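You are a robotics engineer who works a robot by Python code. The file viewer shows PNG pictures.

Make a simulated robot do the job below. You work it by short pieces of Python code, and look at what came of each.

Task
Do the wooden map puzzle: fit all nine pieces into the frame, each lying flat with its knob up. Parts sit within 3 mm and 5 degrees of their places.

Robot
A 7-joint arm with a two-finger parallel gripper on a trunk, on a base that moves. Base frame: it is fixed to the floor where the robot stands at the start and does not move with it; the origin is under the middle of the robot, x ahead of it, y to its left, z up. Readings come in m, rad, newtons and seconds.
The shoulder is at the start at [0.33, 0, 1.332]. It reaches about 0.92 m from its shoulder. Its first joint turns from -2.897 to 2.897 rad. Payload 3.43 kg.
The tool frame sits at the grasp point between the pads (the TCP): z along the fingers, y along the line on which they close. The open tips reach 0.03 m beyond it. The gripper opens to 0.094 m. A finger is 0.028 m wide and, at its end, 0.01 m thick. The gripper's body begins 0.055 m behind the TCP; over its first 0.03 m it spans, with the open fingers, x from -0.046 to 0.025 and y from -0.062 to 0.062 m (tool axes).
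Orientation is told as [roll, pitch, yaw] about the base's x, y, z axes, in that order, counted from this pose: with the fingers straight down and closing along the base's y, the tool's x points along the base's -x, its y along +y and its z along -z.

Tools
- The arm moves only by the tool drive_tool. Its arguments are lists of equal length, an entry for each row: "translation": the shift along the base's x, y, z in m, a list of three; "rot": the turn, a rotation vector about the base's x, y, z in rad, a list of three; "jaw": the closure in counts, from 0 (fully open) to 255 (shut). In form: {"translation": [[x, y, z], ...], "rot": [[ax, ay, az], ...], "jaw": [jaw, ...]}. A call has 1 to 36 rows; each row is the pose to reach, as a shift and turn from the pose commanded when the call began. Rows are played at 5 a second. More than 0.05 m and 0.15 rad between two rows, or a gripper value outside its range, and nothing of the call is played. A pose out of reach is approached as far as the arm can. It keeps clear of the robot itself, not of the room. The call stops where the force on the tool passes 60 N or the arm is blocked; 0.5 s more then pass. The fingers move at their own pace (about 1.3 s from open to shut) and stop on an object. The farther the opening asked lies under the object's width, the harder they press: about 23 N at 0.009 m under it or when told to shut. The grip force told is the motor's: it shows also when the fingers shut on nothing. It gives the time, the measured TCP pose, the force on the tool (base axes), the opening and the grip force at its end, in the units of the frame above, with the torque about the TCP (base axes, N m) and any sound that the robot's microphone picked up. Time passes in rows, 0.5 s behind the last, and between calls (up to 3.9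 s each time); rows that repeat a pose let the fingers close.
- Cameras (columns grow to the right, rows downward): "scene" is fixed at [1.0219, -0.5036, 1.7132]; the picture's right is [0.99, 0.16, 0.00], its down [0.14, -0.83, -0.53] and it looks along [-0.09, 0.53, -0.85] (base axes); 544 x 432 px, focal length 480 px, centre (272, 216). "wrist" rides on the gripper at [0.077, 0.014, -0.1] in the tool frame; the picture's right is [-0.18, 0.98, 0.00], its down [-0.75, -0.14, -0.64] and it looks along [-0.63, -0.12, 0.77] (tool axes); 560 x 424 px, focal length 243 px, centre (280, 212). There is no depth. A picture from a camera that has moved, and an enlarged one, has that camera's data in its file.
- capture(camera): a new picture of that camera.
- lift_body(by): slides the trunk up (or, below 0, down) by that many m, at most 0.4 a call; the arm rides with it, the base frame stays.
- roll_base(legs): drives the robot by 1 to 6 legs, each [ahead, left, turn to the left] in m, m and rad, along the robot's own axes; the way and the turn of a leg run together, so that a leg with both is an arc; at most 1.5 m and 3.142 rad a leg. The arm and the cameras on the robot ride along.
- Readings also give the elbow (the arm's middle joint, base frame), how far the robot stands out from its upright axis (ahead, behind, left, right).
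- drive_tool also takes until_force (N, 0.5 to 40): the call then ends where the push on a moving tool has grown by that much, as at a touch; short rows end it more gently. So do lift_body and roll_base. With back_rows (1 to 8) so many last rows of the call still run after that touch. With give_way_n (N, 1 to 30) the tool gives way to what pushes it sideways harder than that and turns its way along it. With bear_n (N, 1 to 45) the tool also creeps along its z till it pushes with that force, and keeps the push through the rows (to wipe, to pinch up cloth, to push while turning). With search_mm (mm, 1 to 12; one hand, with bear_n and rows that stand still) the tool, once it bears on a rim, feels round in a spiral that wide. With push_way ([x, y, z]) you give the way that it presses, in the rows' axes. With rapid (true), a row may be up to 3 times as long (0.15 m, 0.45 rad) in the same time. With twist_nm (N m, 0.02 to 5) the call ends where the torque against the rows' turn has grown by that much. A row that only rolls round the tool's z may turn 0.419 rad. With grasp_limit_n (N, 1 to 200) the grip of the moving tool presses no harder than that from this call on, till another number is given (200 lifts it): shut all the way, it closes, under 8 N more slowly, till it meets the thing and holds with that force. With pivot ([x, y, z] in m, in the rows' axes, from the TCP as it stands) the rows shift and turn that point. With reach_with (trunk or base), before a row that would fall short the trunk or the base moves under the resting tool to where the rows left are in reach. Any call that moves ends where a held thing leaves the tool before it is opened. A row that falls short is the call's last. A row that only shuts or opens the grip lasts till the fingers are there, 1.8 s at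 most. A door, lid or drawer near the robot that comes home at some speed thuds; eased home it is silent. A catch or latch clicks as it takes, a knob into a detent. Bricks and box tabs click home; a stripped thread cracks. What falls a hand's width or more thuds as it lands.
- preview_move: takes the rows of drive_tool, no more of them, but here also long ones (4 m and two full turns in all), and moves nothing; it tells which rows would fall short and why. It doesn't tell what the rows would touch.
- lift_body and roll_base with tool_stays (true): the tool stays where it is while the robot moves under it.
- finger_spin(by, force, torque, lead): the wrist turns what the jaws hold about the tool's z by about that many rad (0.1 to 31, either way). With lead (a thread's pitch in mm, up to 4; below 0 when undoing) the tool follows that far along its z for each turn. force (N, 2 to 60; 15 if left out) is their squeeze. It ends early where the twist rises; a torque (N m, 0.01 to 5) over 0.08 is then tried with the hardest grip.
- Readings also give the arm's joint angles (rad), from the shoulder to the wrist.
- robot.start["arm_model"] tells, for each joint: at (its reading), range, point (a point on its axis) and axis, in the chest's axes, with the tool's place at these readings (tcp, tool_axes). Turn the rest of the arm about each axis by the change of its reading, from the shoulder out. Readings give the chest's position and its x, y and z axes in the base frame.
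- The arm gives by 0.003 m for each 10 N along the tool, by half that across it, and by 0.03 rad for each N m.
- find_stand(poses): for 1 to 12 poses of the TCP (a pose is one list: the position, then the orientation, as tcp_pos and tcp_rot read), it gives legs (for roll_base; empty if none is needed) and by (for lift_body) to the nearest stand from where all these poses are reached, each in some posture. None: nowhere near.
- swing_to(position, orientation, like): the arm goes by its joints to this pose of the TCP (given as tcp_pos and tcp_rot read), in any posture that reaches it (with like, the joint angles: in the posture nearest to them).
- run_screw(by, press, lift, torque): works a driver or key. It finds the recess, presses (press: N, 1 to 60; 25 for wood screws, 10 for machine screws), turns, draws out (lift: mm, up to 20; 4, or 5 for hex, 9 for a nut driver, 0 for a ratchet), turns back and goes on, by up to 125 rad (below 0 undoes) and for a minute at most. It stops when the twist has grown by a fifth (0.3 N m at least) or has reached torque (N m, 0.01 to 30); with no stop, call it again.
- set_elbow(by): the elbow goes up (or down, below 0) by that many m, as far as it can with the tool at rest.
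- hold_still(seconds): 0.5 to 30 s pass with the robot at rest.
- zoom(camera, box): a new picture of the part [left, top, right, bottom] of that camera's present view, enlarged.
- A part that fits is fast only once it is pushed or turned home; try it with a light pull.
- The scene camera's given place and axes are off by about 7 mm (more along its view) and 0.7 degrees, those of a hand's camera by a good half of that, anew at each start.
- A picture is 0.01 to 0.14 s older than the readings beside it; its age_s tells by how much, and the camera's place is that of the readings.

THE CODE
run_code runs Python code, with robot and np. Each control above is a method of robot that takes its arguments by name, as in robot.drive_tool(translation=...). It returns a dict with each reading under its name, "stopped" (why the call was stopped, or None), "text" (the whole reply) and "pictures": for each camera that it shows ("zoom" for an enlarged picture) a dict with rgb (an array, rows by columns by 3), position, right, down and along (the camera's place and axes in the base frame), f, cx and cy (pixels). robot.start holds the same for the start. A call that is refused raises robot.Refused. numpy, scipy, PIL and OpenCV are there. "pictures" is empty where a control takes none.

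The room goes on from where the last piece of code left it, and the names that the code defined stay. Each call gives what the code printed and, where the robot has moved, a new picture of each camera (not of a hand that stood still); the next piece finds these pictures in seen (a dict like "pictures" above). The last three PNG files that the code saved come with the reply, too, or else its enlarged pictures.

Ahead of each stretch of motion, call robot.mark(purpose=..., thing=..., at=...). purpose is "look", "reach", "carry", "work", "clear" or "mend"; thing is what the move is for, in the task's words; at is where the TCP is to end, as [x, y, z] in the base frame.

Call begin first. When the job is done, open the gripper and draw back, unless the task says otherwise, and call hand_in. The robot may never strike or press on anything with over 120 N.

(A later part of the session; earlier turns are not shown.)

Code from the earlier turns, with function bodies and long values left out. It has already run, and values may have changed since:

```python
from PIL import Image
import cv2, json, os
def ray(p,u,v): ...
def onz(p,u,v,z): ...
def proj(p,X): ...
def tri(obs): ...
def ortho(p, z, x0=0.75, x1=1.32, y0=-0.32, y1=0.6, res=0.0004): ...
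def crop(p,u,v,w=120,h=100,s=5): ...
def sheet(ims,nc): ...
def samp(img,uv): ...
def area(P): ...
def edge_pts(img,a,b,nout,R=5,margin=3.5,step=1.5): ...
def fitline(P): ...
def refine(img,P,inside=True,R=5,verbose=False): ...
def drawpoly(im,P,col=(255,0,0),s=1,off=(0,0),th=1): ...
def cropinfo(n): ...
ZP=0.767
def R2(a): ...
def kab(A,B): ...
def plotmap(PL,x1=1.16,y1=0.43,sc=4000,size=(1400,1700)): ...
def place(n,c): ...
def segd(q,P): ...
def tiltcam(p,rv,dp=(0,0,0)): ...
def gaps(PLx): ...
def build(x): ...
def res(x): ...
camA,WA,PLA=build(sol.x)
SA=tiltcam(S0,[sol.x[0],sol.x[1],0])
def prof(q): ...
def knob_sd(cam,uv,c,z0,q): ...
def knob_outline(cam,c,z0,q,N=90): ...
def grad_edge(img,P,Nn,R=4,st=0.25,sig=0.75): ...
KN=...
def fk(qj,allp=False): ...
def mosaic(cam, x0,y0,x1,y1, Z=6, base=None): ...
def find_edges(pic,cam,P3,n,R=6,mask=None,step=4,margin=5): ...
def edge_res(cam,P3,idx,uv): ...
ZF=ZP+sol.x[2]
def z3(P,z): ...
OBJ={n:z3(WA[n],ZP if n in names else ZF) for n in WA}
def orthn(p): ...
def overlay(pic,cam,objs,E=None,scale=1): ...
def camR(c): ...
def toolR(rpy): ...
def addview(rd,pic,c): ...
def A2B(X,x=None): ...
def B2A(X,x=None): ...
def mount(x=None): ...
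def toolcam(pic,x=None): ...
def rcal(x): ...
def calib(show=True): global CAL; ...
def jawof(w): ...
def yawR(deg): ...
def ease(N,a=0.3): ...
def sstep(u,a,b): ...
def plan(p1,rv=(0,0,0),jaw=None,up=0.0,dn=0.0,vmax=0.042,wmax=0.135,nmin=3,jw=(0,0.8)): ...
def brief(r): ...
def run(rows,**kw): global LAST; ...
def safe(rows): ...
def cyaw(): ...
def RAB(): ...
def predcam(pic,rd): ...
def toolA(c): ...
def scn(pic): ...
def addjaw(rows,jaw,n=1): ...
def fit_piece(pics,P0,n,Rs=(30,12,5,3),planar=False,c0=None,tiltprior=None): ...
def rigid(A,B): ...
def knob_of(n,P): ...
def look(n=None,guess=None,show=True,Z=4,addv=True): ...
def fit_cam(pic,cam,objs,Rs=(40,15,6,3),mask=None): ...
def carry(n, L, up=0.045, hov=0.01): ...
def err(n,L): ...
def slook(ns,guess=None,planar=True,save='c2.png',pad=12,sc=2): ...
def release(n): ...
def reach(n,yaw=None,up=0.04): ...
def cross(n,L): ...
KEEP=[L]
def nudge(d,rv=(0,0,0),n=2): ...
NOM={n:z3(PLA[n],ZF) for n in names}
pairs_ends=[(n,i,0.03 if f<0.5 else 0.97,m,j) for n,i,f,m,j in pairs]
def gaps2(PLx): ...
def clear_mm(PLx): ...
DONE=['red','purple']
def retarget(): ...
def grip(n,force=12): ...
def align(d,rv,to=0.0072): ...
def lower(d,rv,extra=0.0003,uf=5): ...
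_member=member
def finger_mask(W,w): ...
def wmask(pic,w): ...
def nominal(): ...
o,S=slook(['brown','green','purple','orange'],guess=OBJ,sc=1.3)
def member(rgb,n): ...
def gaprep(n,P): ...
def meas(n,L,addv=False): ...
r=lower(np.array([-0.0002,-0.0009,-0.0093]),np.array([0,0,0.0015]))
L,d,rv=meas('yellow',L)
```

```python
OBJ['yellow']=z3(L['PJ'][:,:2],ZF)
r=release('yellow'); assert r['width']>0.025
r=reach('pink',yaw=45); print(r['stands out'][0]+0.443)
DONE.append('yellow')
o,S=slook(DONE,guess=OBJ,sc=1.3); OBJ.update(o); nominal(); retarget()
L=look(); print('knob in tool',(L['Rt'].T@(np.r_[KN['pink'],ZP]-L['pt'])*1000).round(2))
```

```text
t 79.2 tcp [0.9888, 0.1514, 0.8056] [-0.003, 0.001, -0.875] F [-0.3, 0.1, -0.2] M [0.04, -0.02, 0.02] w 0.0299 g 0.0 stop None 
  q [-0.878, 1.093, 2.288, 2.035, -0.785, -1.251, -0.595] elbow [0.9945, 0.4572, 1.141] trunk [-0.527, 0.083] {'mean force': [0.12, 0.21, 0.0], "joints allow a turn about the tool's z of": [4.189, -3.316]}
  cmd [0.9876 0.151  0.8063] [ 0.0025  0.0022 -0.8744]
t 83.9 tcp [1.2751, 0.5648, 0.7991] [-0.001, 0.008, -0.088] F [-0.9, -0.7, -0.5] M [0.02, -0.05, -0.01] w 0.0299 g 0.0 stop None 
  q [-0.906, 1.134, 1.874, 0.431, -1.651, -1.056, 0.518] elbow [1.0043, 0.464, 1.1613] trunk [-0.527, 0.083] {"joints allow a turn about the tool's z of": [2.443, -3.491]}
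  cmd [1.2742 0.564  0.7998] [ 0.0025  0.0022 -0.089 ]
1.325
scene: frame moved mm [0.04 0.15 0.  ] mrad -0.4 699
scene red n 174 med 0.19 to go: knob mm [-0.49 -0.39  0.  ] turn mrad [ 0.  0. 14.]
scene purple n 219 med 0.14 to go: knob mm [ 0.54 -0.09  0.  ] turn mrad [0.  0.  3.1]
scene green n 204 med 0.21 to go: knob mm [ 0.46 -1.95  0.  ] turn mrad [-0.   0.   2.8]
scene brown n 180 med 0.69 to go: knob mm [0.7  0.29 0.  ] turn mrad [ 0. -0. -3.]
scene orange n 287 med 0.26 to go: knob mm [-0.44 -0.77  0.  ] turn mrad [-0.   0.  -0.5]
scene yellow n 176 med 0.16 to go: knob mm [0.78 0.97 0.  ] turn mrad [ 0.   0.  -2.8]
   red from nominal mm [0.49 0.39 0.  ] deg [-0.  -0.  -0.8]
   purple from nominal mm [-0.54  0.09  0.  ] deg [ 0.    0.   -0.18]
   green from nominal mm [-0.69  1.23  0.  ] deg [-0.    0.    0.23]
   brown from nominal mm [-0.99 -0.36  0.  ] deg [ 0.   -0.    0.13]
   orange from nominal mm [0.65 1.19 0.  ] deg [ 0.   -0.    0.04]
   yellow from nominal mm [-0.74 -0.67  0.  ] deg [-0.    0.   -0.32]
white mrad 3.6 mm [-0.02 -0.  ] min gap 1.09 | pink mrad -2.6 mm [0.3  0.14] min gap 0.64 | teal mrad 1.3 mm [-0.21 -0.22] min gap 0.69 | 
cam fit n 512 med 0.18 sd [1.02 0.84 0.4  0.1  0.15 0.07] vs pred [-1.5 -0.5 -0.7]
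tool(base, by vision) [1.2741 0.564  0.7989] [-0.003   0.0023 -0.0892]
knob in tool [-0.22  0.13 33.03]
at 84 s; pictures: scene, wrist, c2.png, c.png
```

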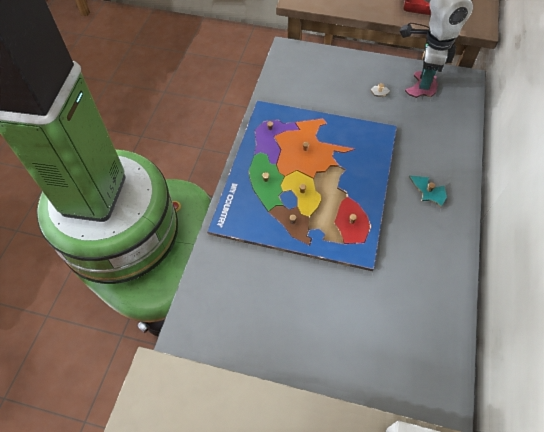

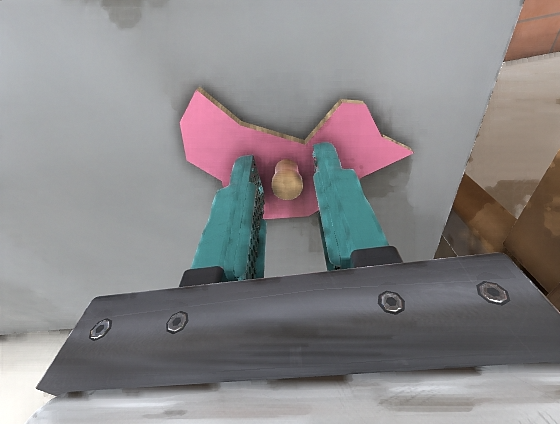

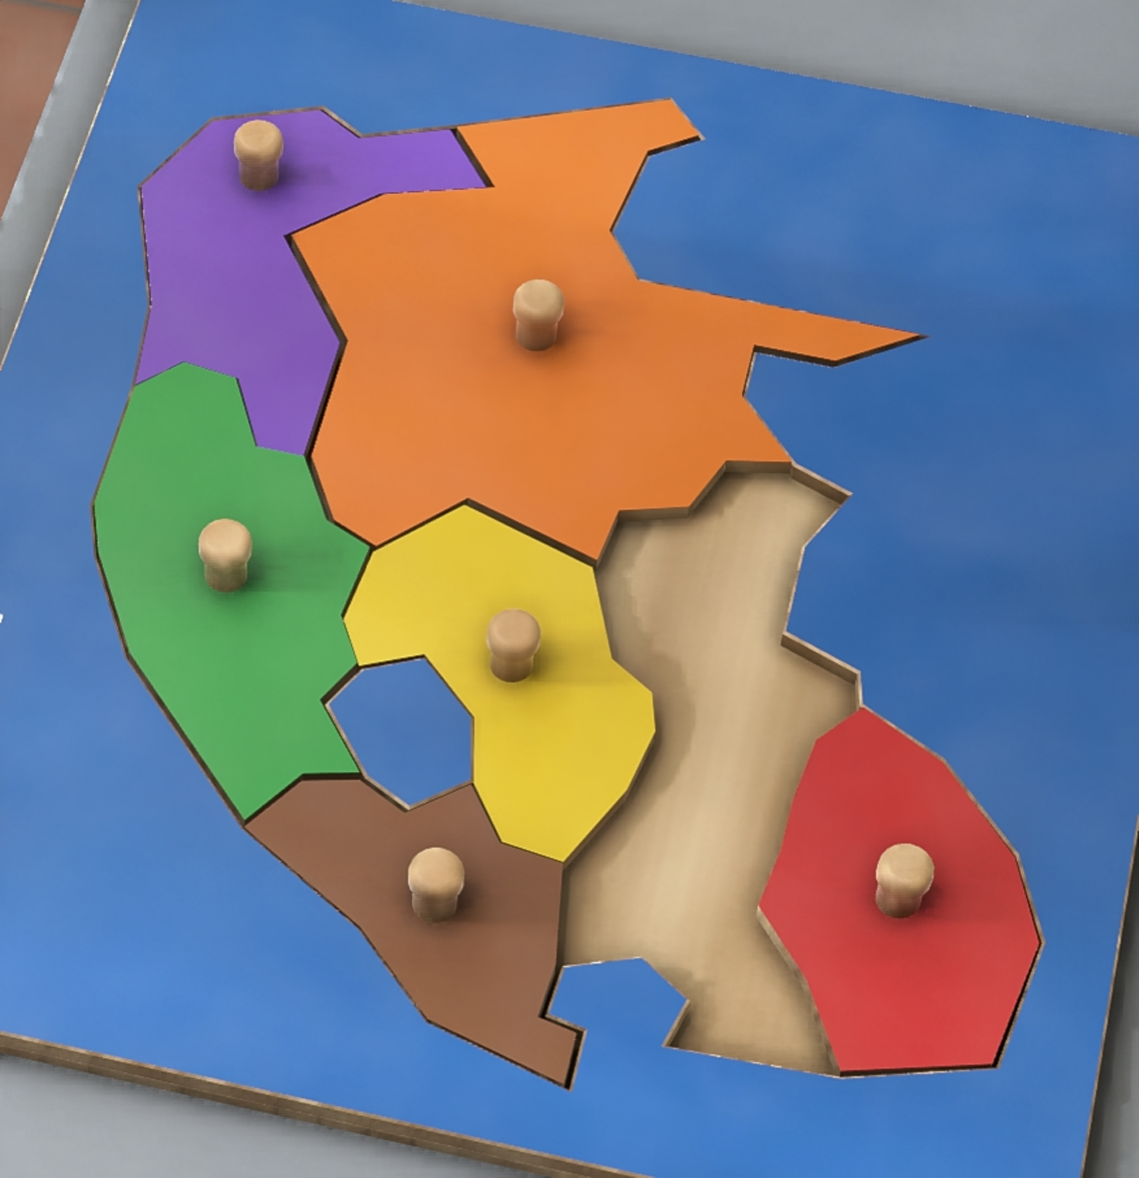

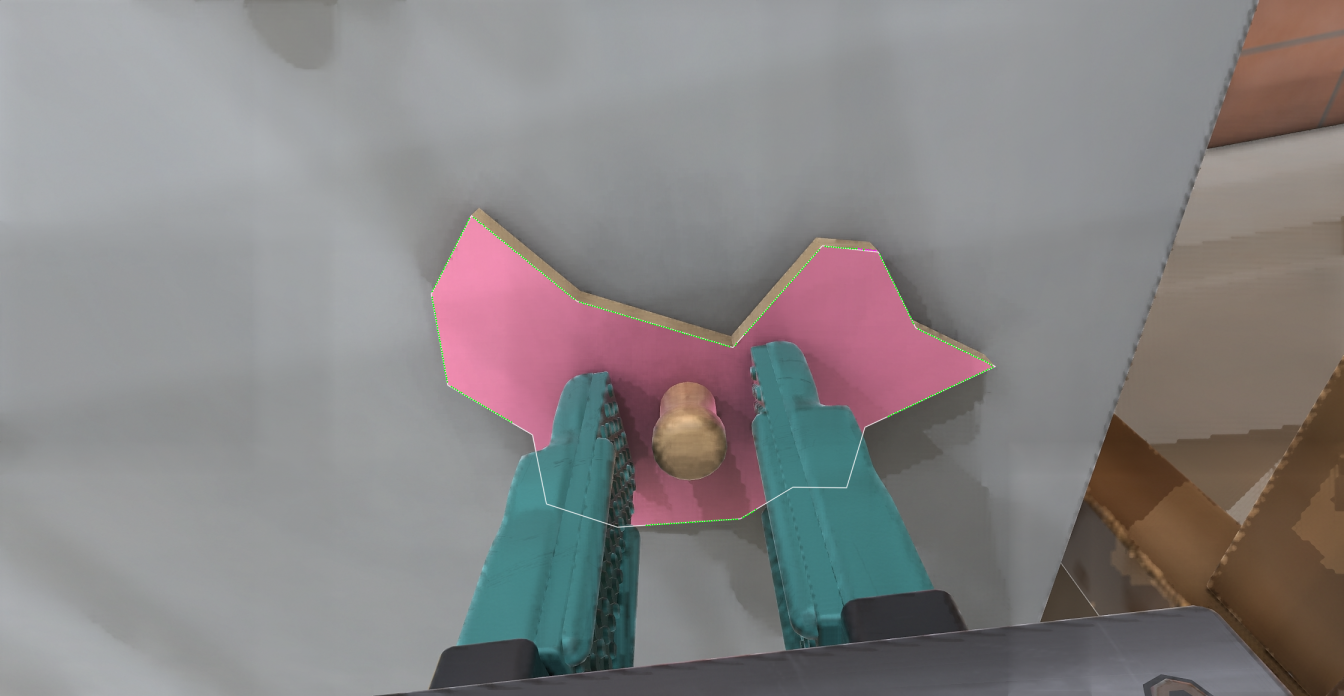

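```python
calib(False)
L=grip('pink')
r=carry('pink',L,up=0.048)
L,d,rv=meas('pink',L,addv=True)
```

```text
t 85.2 tcp [1.2746, 0.565, 0.7996] [-0.002, 0.007, -0.089] F [0.7, -1.5, -0.3] M [-0.07, 0.0, 0.0] w 0.015 g 10.5 stop None 
  q [-0.909, 1.136, 1.876, 0.435, -1.648, -1.056, 0.517] elbow [1.0028, 0.4711, 1.166] trunk [-0.527, 0.083] {'mean force': [-0.19, 0.03, 0.01], "joints allow a turn about the tool's z of": [2.443, -3.491]}
  cmd [1.2742 0.564  0.7998] [ 0.0025  0.0022 -0.089 ]
cam fit n 54 med 0.0 sd [3.33 3.33 3.33 1.33 1.33 1.33] vs pred [0. 0. 0.]
piece fit n 499 med 0.18 sd [1.01 1.19 0.37 0.02 0.01 0.03] knob in tool [-0.83  0.09 33.06]
tool(base, by vision) [1.2746 0.565  0.7996] [-0.002  0.007 -0.089]
t 91.3 tcp [1.0524, 0.1817, 0.8139] [0.0, -0.003, -2.758] F [0.0, 1.3, -0.4] M [-0.01, 0.02, -0.01] w 0.0149 g 10.4 stop None 
  q [-0.737, 1.326, 2.328, 1.913, -1.002, -0.991, 1.312] elbow [1.0488, 0.4495, 1.2187] trunk [-0.527, 0.083] {"joints allow a turn about the tool's z of": [1.92, -5.585]}
  cmd [1.0512 0.1813 0.8153] [ 2.5000e-03  2.2000e-03 -2.7592e+00]
cam fit n 2291 med 0.31 sd [0.11 0.15 0.08 0.02 0.02 0.02] vs pred [-0.7 -0.2  1.2]
piece fit n 495 med 0.19 sd [0.95 1.23 0.37 0.02 0.02 0.03] knob in tool [-0.8   0.08 33.09]
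tool(base, by vision) [1.052  0.1814 0.8149] [ 1.6000e-03 -6.0000e-04 -2.7573e+00]
wrist to go: knob mm [-0.76 -0.13 -9.62] turn mrad [ 4.6 -1.6 -2.2]
scene n 113 med 0.11 to go: knob mm [-0.85 -0.4  -9.62] turn mrad [ 4.6 -1.6 -0.8]
joint to go: knob mm [-0.78 -0.16 -9.67] turn mrad [ 6.  -1.7 -2.5]
min gaps {'red': 0.72, 'orange': 1.55, 'yellow': 2.84, 'hole': -0.11}
at 91 s; pictures: scene, wrist, c.png, c2.png
```

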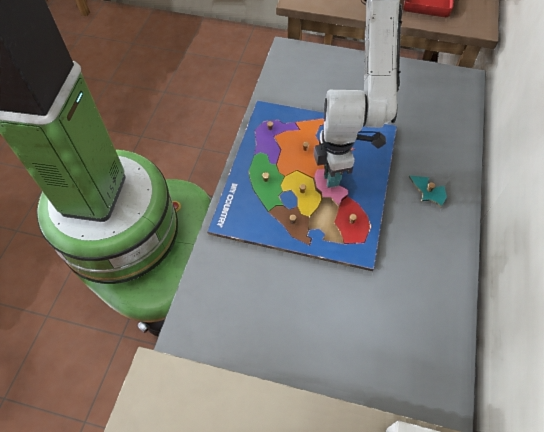

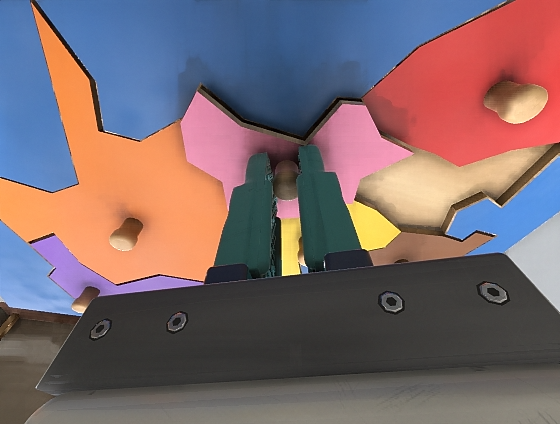

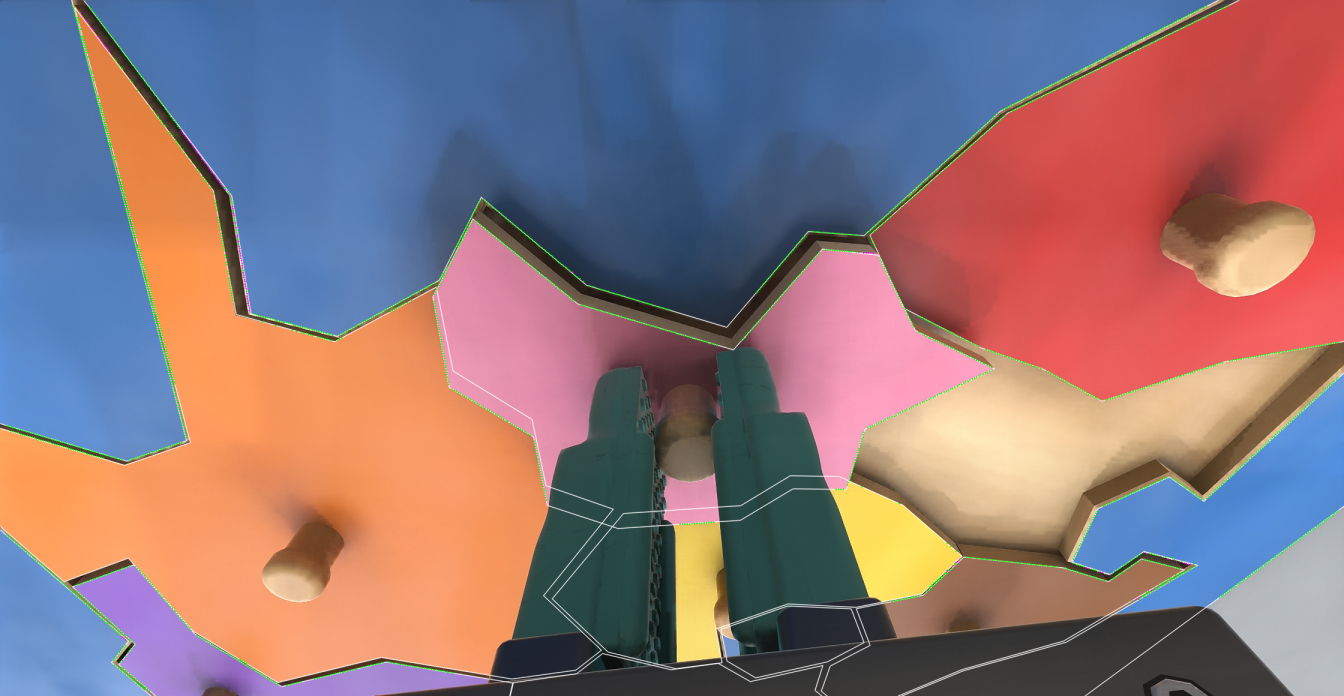

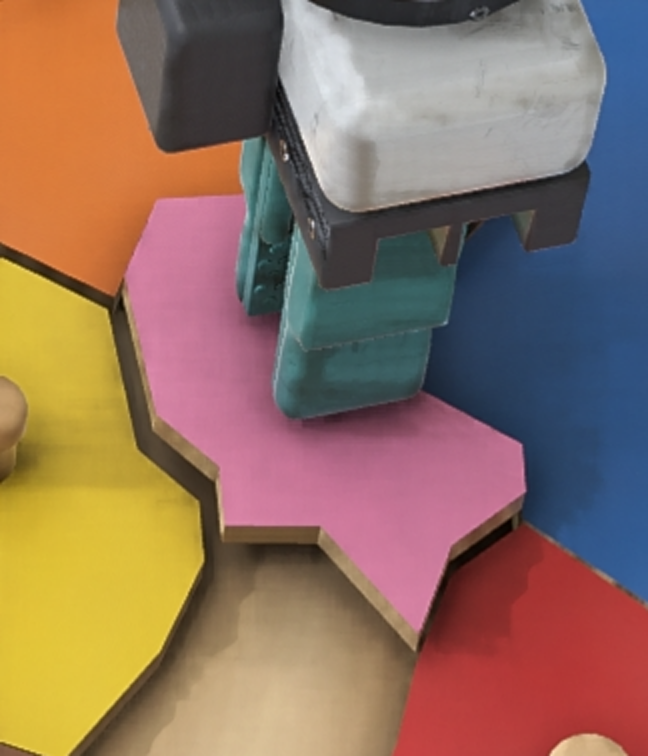

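```python
r=lower(np.array([-0.0005,0.0,-0.0096]),np.array([0,0,-0.001]))
L,d,rv=meas('pink',L)
```

```text
t 92.8 tcp [1.0497, 0.1816, 0.8047] [0.0, -0.001, -2.758] F [0.7, 0.1, -0.8] M [0.01, -0.06, -0.04] w 0.0149 g 10.3 stop None 
  q [-0.735, 1.307, 2.339, 1.89, -0.988, -0.981, 1.314] elbow [1.0502, 0.4447, 1.2114] trunk [-0.527, 0.083] {"joints allow a turn about the tool's z of": [1.92, -5.585]}
  cmd [1.0507 0.1813 0.8054] [ 2.5000e-03  2.2000e-03 -2.7602e+00]
cam fit n 2231 med 0.3 sd [0.11 0.14 0.08 0.02 0.02 0.02] vs pred [1.2 0.1 0.8]
piece fit n 495 med 0.15 sd [0.88 1.18 0.36 0.02 0.02 0.03] knob in tool [-0.77  0.07 33.07]
tool(base, by vision) [1.051  0.1816 0.8054] [ 1.400e-03 -2.000e-04 -2.757e+00]
wrist to go: knob mm [ 0.16 -0.35 -0.06] turn mrad [ 3.1 -0.5 -2.3]
scene n 113 med 0.1 to go: knob mm [ 0.01 -0.54 -0.06] turn mrad [ 3.1 -0.5 -0.8]
joint to go: knob mm [ 0.14 -0.37 -0.11] turn mrad [ 4.  -0.7 -2.5]
min gaps {'red': 1.59, 'orange': 0.61, 'yellow': 2.02, 'hole': 0.48}
at 93 s; pictures: scene, wrist, c.png, c2.png
```

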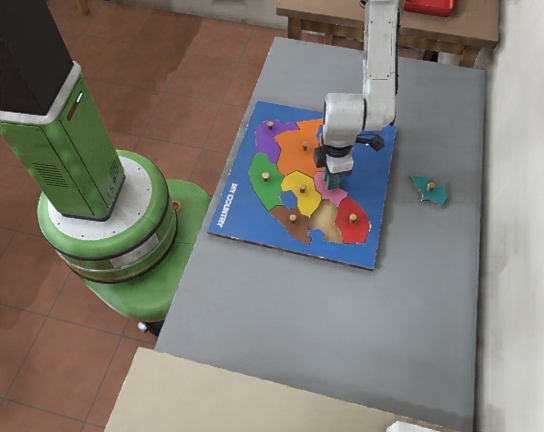

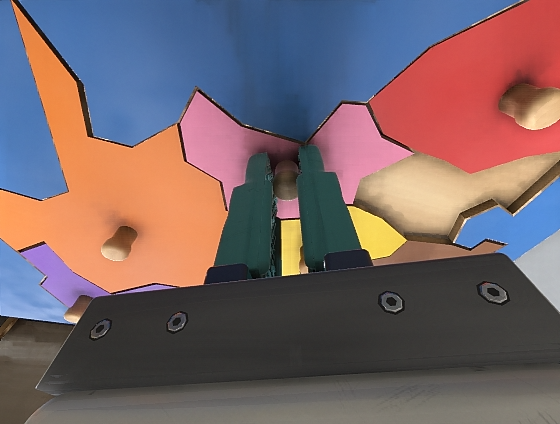

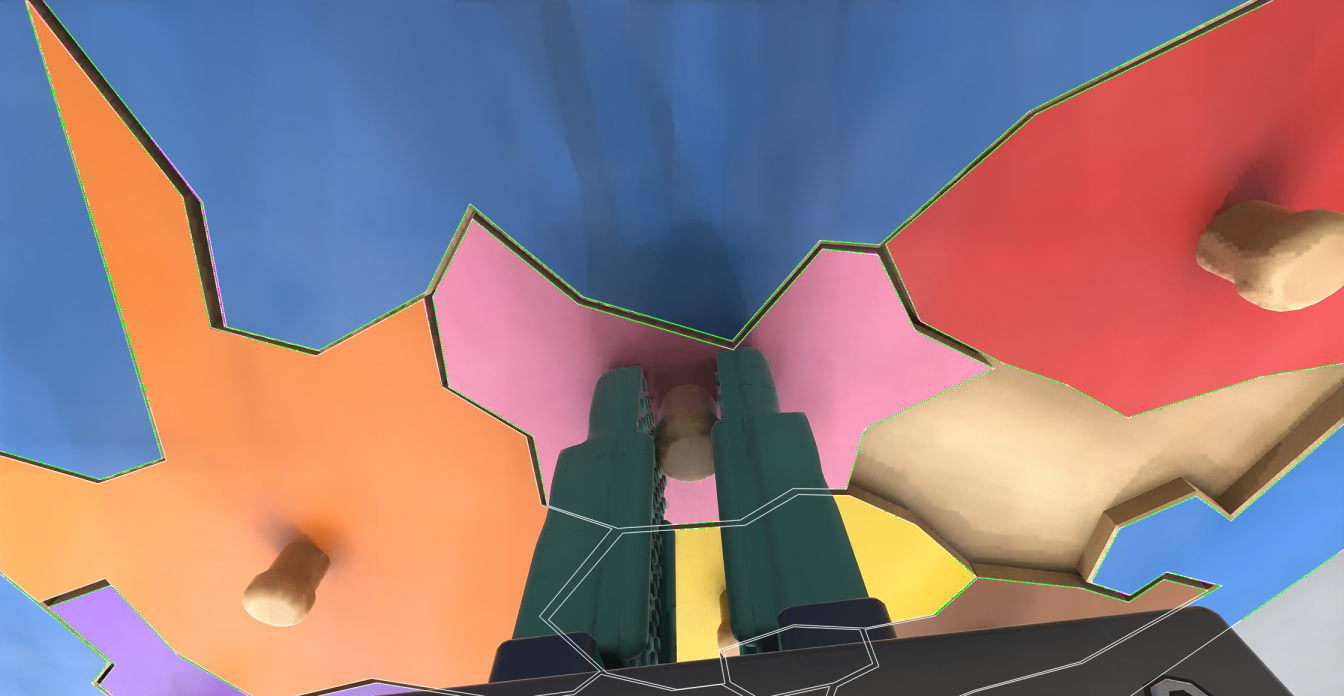

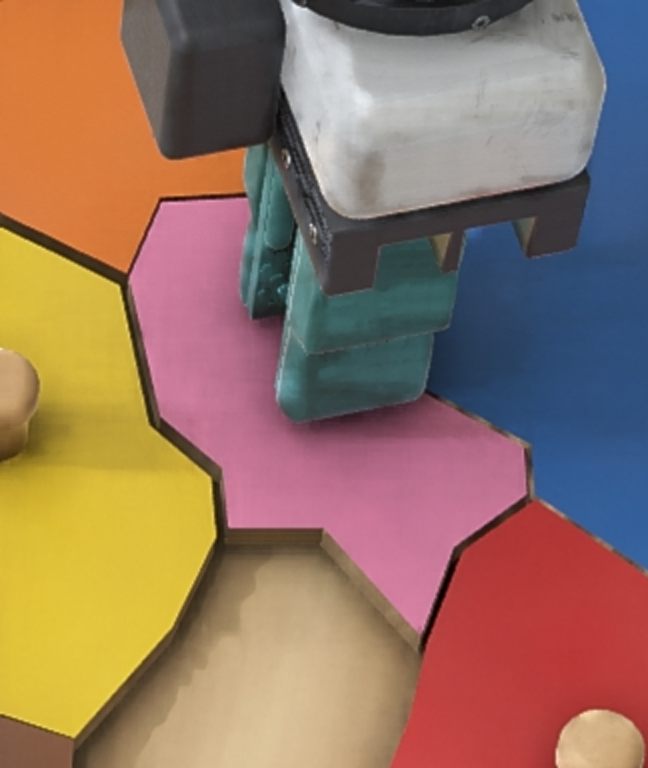

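```python
OBJ['pink']=z3(L['PJ'][:,:2],ZF)
r=release('pink'); assert r['width']>0.025
r=reach('teal',yaw=38); print(r['stands out'][0]+0.443)
DONE.append('pink')
o,S=slook(['pink','red','yellow'],guess=OBJ,sc=1.3); OBJ.update(o); nominal(); retarget()
L=look(); print('knob in tool',(L['Rt'].T@(np.r_[KN['teal'],ZP]-L['pt'])*1000).round(2))
```

```text
t 93.5 tcp [1.0497, 0.1816, 0.8043] [0.0, -0.001, -2.758] F [-0.5, -0.3, 0.0] M [0.01, -0.01, 0.02] w 0.03 g 0.1 stop None 
  q [-0.735, 1.307, 2.339, 1.89, -0.988, -0.981, 1.314] elbow [1.0502, 0.4447, 1.2114] trunk [-0.527, 0.083] {'mean force': [0.05, -0.33, 0.09], "joints allow a turn about the tool's z of": [1.92, -5.585]}
  cmd [1.0507 0.1813 0.8054] [ 2.5000e-03  2.2000e-03 -2.7602e+00]
t 97.0 tcp [1.2846, 0.2051, 0.8004] [0.003, 0.008, -2.098] F [0.4, 0.4, 0.2] M [-0.02, 0.01, 0.02] w 0.03 g 0.1 stop None 
  q [-0.567, 1.22, 2.049, 1.07, -1.449, -0.993, 1.471] elbow [1.0775, 0.3831, 1.1857] trunk [-0.527, 0.083] {"joints allow a turn about the tool's z of": [1.396, -4.538]}
  cmd [1.2856 0.2057 0.8001] [ 0.0025  0.0022 -2.097 ]
1.381
scene: frame moved mm [-0.08  0.24  0.  ] mrad 0.1 342
scene pink n 172 med 0.09 to go: knob mm [ 0.2  -0.29  0.  ] turn mrad [ 0.  -0.  -2.3]
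scene red n 174 med 0.24 to go: knob mm [-0.46 -0.43  0.  ] turn mrad [ 0.  -0.  12.9]
scene yellow n 173 med 0.12 to go: knob mm [0.76 0.96 0.  ] turn mrad [-0.   0.  -2.9]
   red from nominal mm [0.46 0.43 0.  ] deg [ 0.   -0.   -0.74]
   purple from nominal mm [-0.54  0.09  0.  ] deg [ 0.    0.   -0.18]
   green from nominal mm [-0.69  1.23  0.  ] deg [-0.    0.    0.23]
   brown from nominal mm [-0.99 -0.36  0.  ] deg [ 0.   -0.    0.13]
   orange from nominal mm [0.65 1.19 0.  ] deg [ 0.   -0.    0.04]
   yellow from nominal mm [-0.72 -0.66  0.  ] deg [-0.    0.   -0.31]
   pink from nominal mm [0.1  0.43 0.  ] deg [ 0.    0.   -0.02]
white mrad 3.0 mm [-0.01  0.17] min gap 1.2 | teal mrad 1.0 mm [-0.19 -0.15] min gap 0.76 | 
cam fit n 656 med 0.21 sd [0.51 0.39 0.31 0.04 0.08 0.06] vs pred [ 1.1  1.4 -0.3]
tool(base, by vision) [1.2859 0.2061 0.8003] [ 0.0043  0.0061 -2.0954]
knob in tool [-0.7  -0.15 34.16]
at 97 s; pictures: scene, wrist, c2.png, c.png
```

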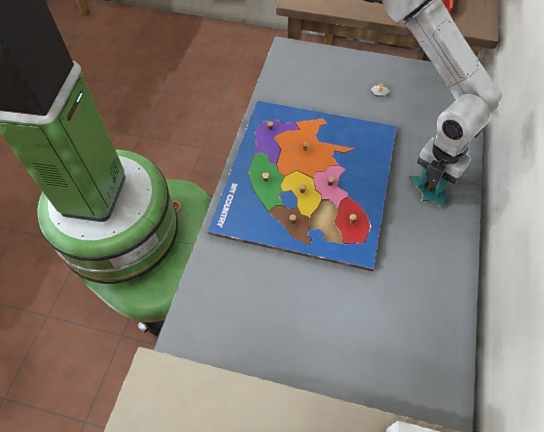

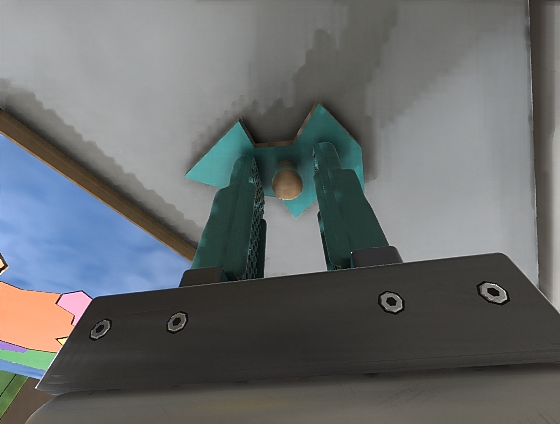

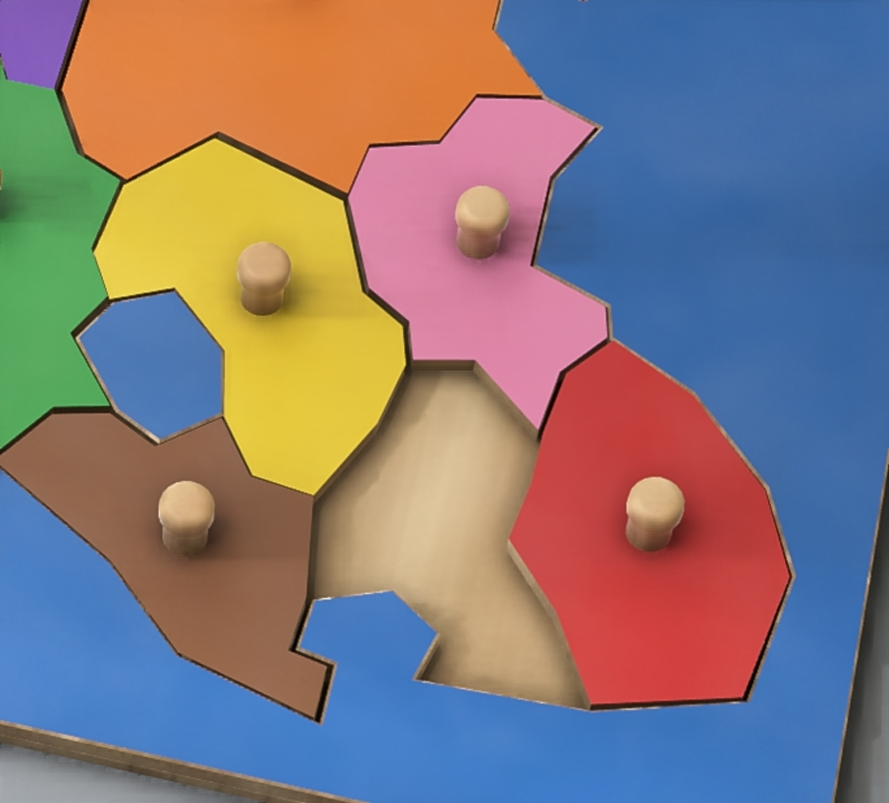

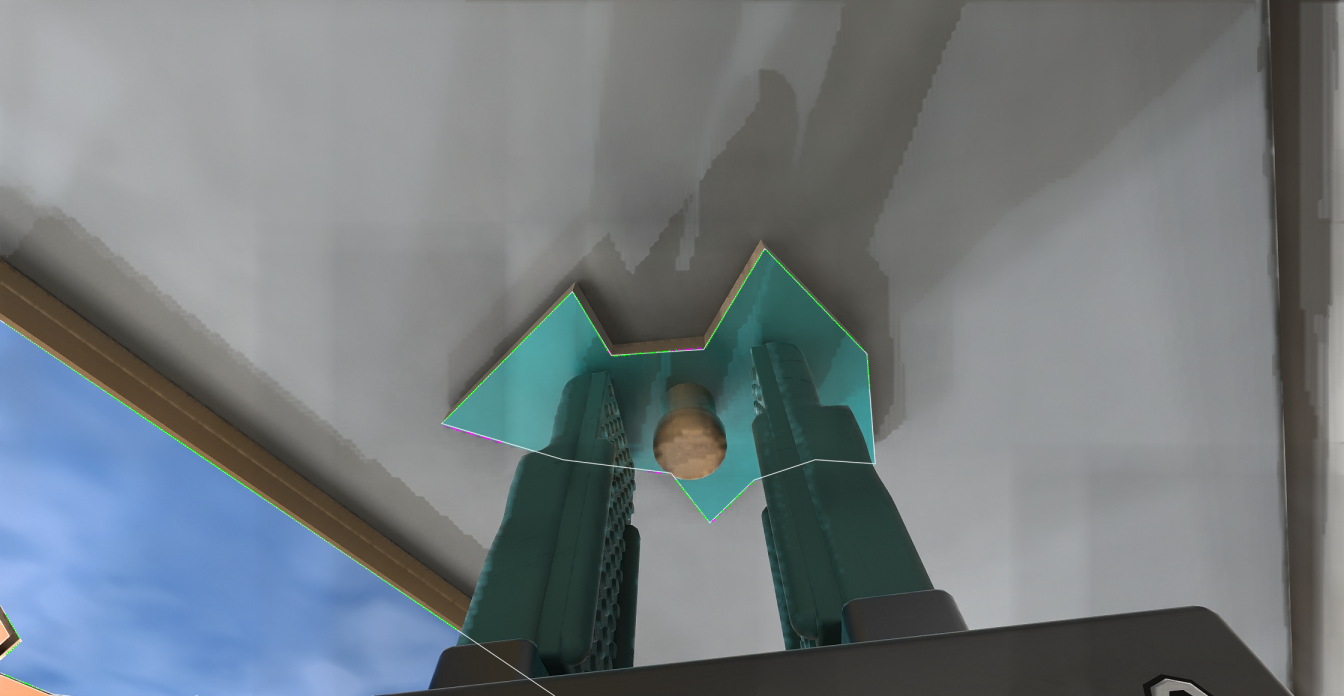

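```python
KEEP.append(L); calib(False)
L=grip('teal')
r=carry('teal',L,up=0.05)
L,d,rv=meas('teal',L,addv=True)
```

```text
t 98.1 tcp [1.2844, 0.2053, 0.8001] [0.004, 0.006, -2.097] F [-0.8, 0.2, 0.9] M [0.03, 0.0, 0.03] w 0.0153 g 10.3 stop None 
  q [-0.567, 1.218, 2.049, 1.07, -1.449, -0.993, 1.471] elbow [1.0775, 0.3831, 1.1857] trunk [-0.527, 0.083] {'mean force': [-0.06, -0.12, 0.27], "joints allow a turn about the tool's z of": [1.396, -4.538]}
  cmd [1.2856 0.2057 0.8001] [ 0.0025  0.0022 -2.097 ]
cam fit n 332 med 0.05 sd [1.86 2.08 2.19 0.43 0.79 0.85] vs pred [ 0.9  0.5 -0.4]
piece fit n 355 med 0.15 sd [2.05 1.91 0.56 0.01 0.03 0.05] knob in tool [-0.6  -0.17 33.23]
tool(base, by vision) [1.2853 0.2059 0.7996] [ 0.0034  0.007  -2.097 ]
t 105.0 tcp [1.0496, 0.0642, 0.8152] [0.002, 0.003, 0.965] F [-0.5, -0.3, -0.2] M [0.01, -0.01, 0.0] w 0.0152 g 11.9 stop None 
  q [-0.745, 0.848, 1.948, 1.838, -0.78, -1.478, -2.241] elbow [0.9898, 0.3855, 1.0781] trunk [-0.527, 0.083] {"joints allow a turn about the tool's z of": [5.934, -1.396]}
  cmd [1.0504 0.064  0.8155] [0.0025 0.0022 0.9675]
cam fit n 2567 med 0.38 sd [0.19 0.16 0.08 0.03 0.03 0.02] vs pred [ 0.5 -0.4  0.1]
piece fit n 387 med 0.16 sd [1.8  1.91 0.54 0.01 0.02 0.05] knob in tool [-0.59 -0.18 33.27]
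tool(base, by vision) [1.05   0.0638 0.8152] [0.0017 0.0039 0.9666]
wrist to go: knob mm [ 0.47  0.29 -9.63] turn mrad [-7.4 13.   0.8]
scene n 130 med 0.29 to go: knob mm [ 0.58 -0.24 -9.63] turn mrad [-7.4 13.   0.3]
joint to go: knob mm [ 0.49  0.31 -9.71] turn mrad [-5.2 10.8  0.6]
min gaps {'red': 1.67, 'brown': 1.27, 'yellow': 1.02, 'hole': 0.21}
at 105 s; pictures: scene, wrist, c.png, c2.png
```

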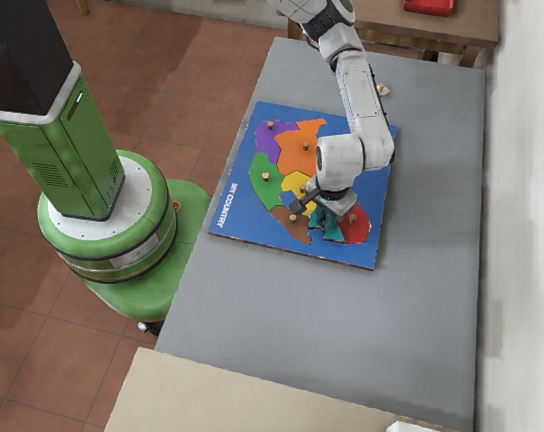

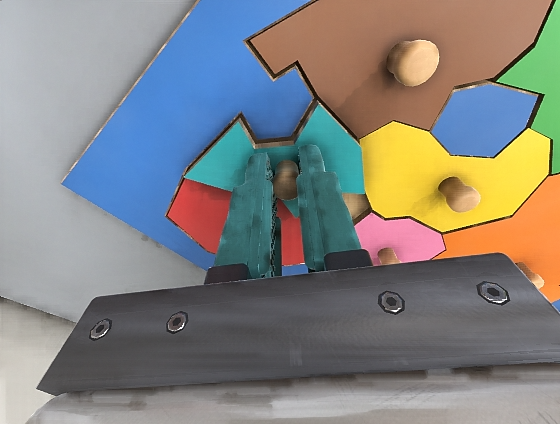

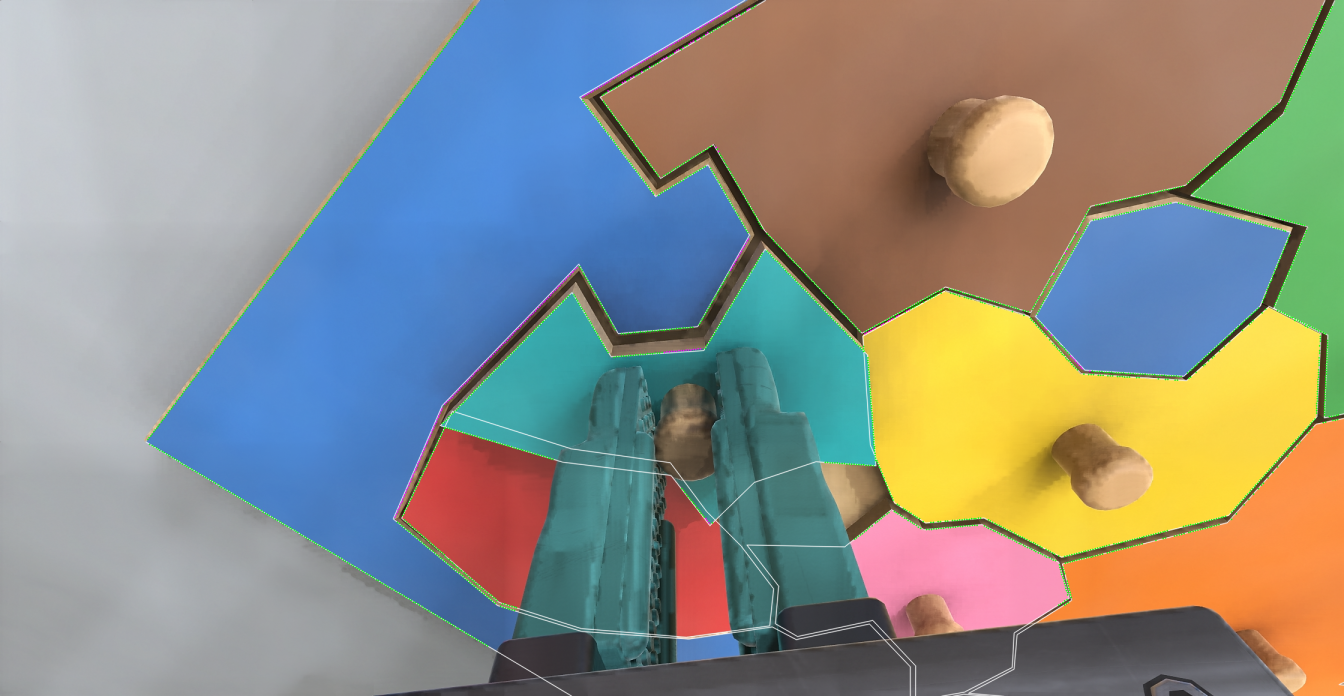

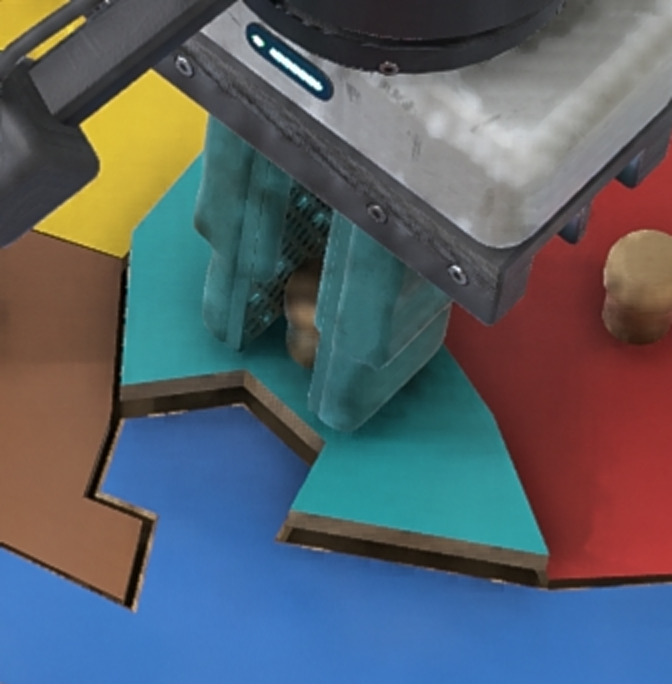

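```python
r=lower(np.array([0.0004,0.0001,-0.0096]),np.array([0,0,0.0]))
L,d,rv=meas('teal',L)
```

```text
t 106.5 tcp [1.0518, 0.0652, 0.8058] [0.002, 0.003, 0.965] F [0.5, -0.7, -0.1] M [0.01, -0.01, 0.0] w 0.0152 g 11.2 stop None 
  q [-0.737, 0.848, 1.96, 1.813, -0.778, -1.452, -2.239] elbow [0.9948, 0.3861, 1.0751] trunk [-0.527, 0.083] {"joints allow a turn about the tool's z of": [5.76, -1.396]}
  cmd [1.0508 0.0641 0.8057] [0.0025 0.0022 0.9675]
cam fit n 2547 med 0.37 sd [0.18 0.15 0.08 0.03 0.03 0.02] vs pred [-0.7 -1.3  0.2]
piece fit n 388 med 0.17 sd [1.77 1.93 0.53 0.02 0.02 0.05] knob in tool [-0.55 -0.16 33.21]
tool(base, by vision) [1.051  0.0639 0.8059] [0.0018 0.004  0.9667]
wrist to go: knob mm [-0.49  0.23 -0.32] turn mrad [-8.  13.4  0.6]
scene n 128 med 0.25 to go: knob mm [-0.34  0.28 -0.32] turn mrad [-8.  13.4 -0.4]
joint to go: knob mm [-0.49  0.23 -0.33] turn mrad [-8.7 13.5  0.5]
min gaps {'red': 0.74, 'brown': 2.26, 'yellow': 1.83, 'hole': 0.53}
at 107 s; pictures: scene, wrist, c.png, c2.png
```

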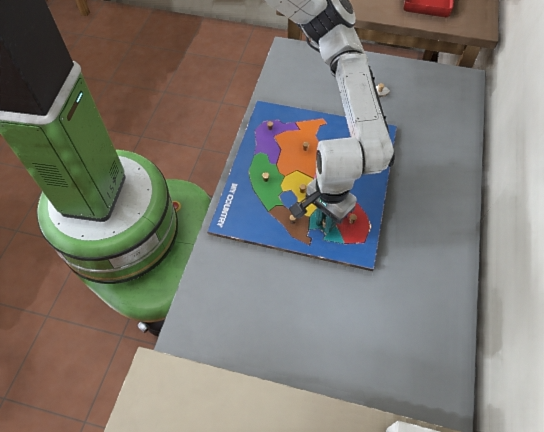

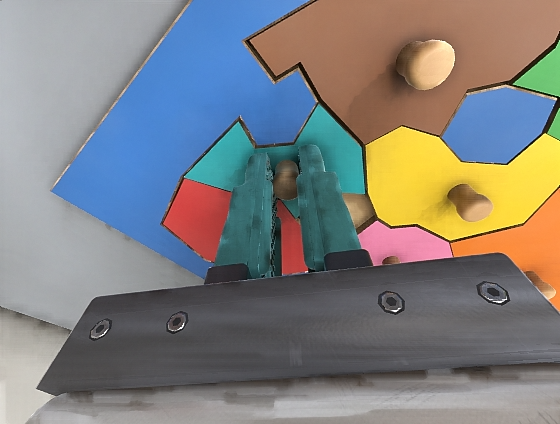

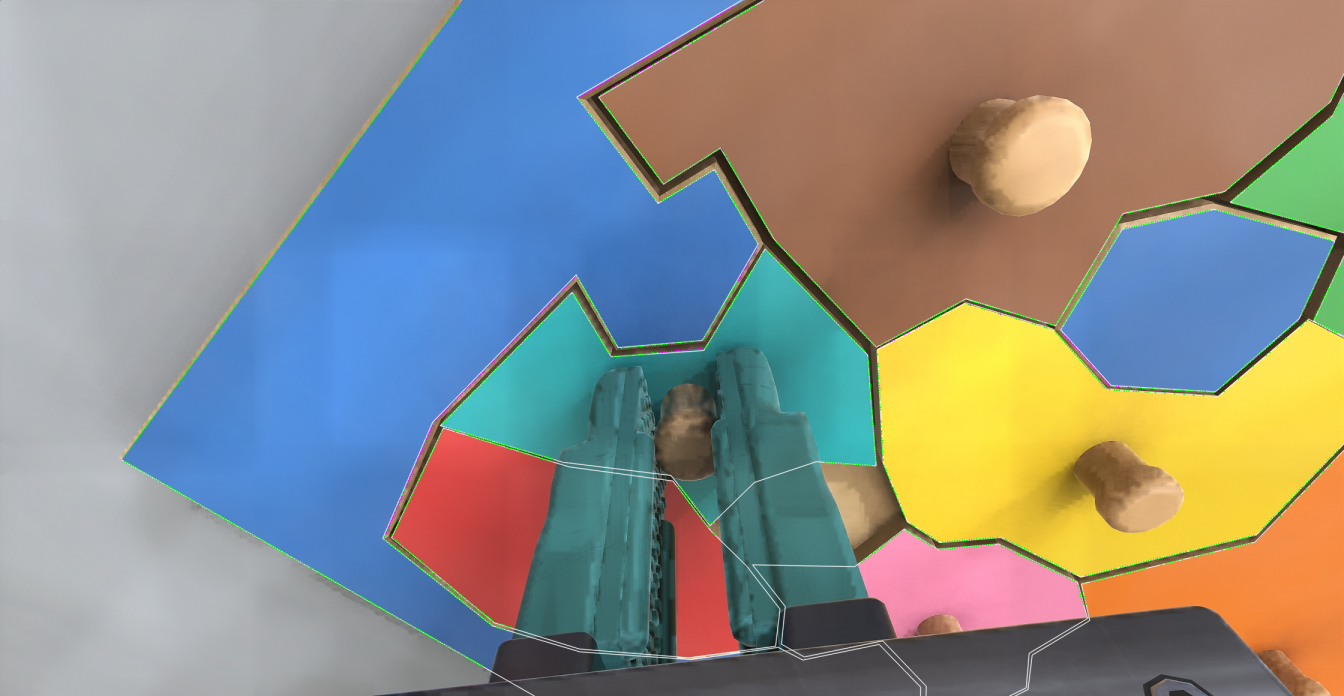

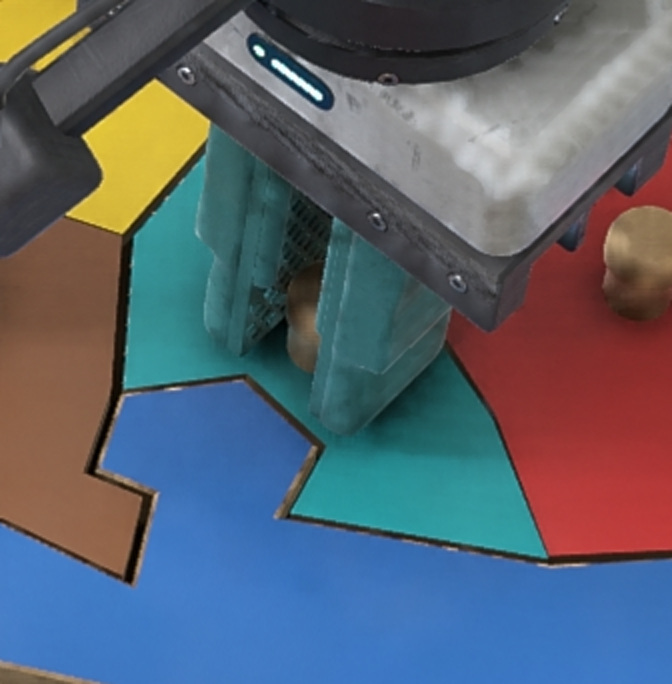

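```python
th,t,_=kab(PLA['teal'],L['PJ'][:,:2]); OBJ['teal']=z3(PLA['teal']@R2(th).T+t,ZF)
r=release('teal'); assert r['width']>0.025
r=reach('white',yaw=-50)
DONE.append('teal')
o,S=slook(['pink','red','yellow','teal'],guess=OBJ,sc=1.3); OBJ.update(o); nominal(); retarget()
L=look(); print('knob in tool',(L['Rt'].T@(np.r_[KN['white'],ZP]-L['pt'])*1000).round(2))
```

```text
t 107.5 tcp [1.0519, 0.0652, 0.8055] [0.002, 0.003, 0.965] F [0.6, 0.1, -0.1] M [-0.04, 0.0, -0.02] w 0.0301 g 0.0 stop None 
  q [-0.737, 0.848, 1.96, 1.812, -0.778, -1.45, -2.238] elbow [0.9948, 0.3861, 1.0751] trunk [-0.527, 0.083] {'mean force': [-0.03, 0.13, -0.09], "joints allow a turn about the tool's z of": [5.76, -1.396]}
  cmd [1.0508 0.0641 0.8057] [0.0025 0.0022 0.9675]
t 111.8 tcp [1.1543, 0.5204, 0.7996] [0.001, 0.001, 0.098] F [-0.5, -0.5, 0.3] M [0.02, -0.01, 0.0] w 0.0301 g 0.0 stop None 
  q [-1.307, 1.265, 2.138, 1.215, -1.442, -0.948, -0.136] elbow [0.8917, 0.5577, 1.1998] trunk [-0.527, 0.083] {"joints allow a turn about the tool's z of": [3.142, -3.491]}
  cmd [1.1553 0.5199 0.7999] [0.0025 0.0022 0.0948]
scene: frame moved mm [-0.15  0.44  0.  ] mrad 1.0 342
scene pink n 172 med 0.09 to go: knob mm [ 0.2  -0.29  0.  ] turn mrad [ 0.   0.  -2.3]
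scene red n 174 med 0.41 to go: knob mm [-0.38 -0.36  0.  ] turn mrad [ 0.  0. 15.]
scene yellow n 177 med 0.12 to go: knob mm [0.76 0.97 0.  ] turn mrad [ 0. -0. -3.]
scene teal n 163 med 0.37 to go: knob mm [-0.52  0.27  0.  ] turn mrad [-0.  -0.  -1.1]
   red from nominal mm [0.38 0.36 0.  ] deg [-0.   -0.   -0.86]
   purple from nominal mm [-0.54  0.09  0.  ] deg [ 0.    0.   -0.18]
   green from nominal mm [-0.69  1.23  0.  ] deg [-0.    0.    0.23]
   brown from nominal mm [-0.99 -0.36  0.  ] deg [ 0.   -0.    0.13]
   orange from nominal mm [0.65 1.19 0.  ] deg [ 0.   -0.    0.04]
   yellow from nominal mm [-0.72 -0.67  0.  ] deg [ 0.    0.   -0.31]
   pink from nominal mm [0.1  0.43 0.  ] deg [-0.    0.   -0.02]
   teal from nominal mm [ 0.32 -0.42  0.  ] deg [0.   0.   0.12]
white mrad -0.7 mm [0.09 0.09] min gap 1.22 | 
cam fit n 401 med 0.06 sd [1.5  0.8  0.69 0.17 0.22 0.15] vs pred [ 0.  -0.1 -0.1]
tool(base, by vision) [1.1543 0.5201 0.7995] [0.0005 0.0017 0.0972]
knob in tool [-1.04 -0.37 33.52]
at 112 s; pictures: scene, wrist, c2.png, c.png
```

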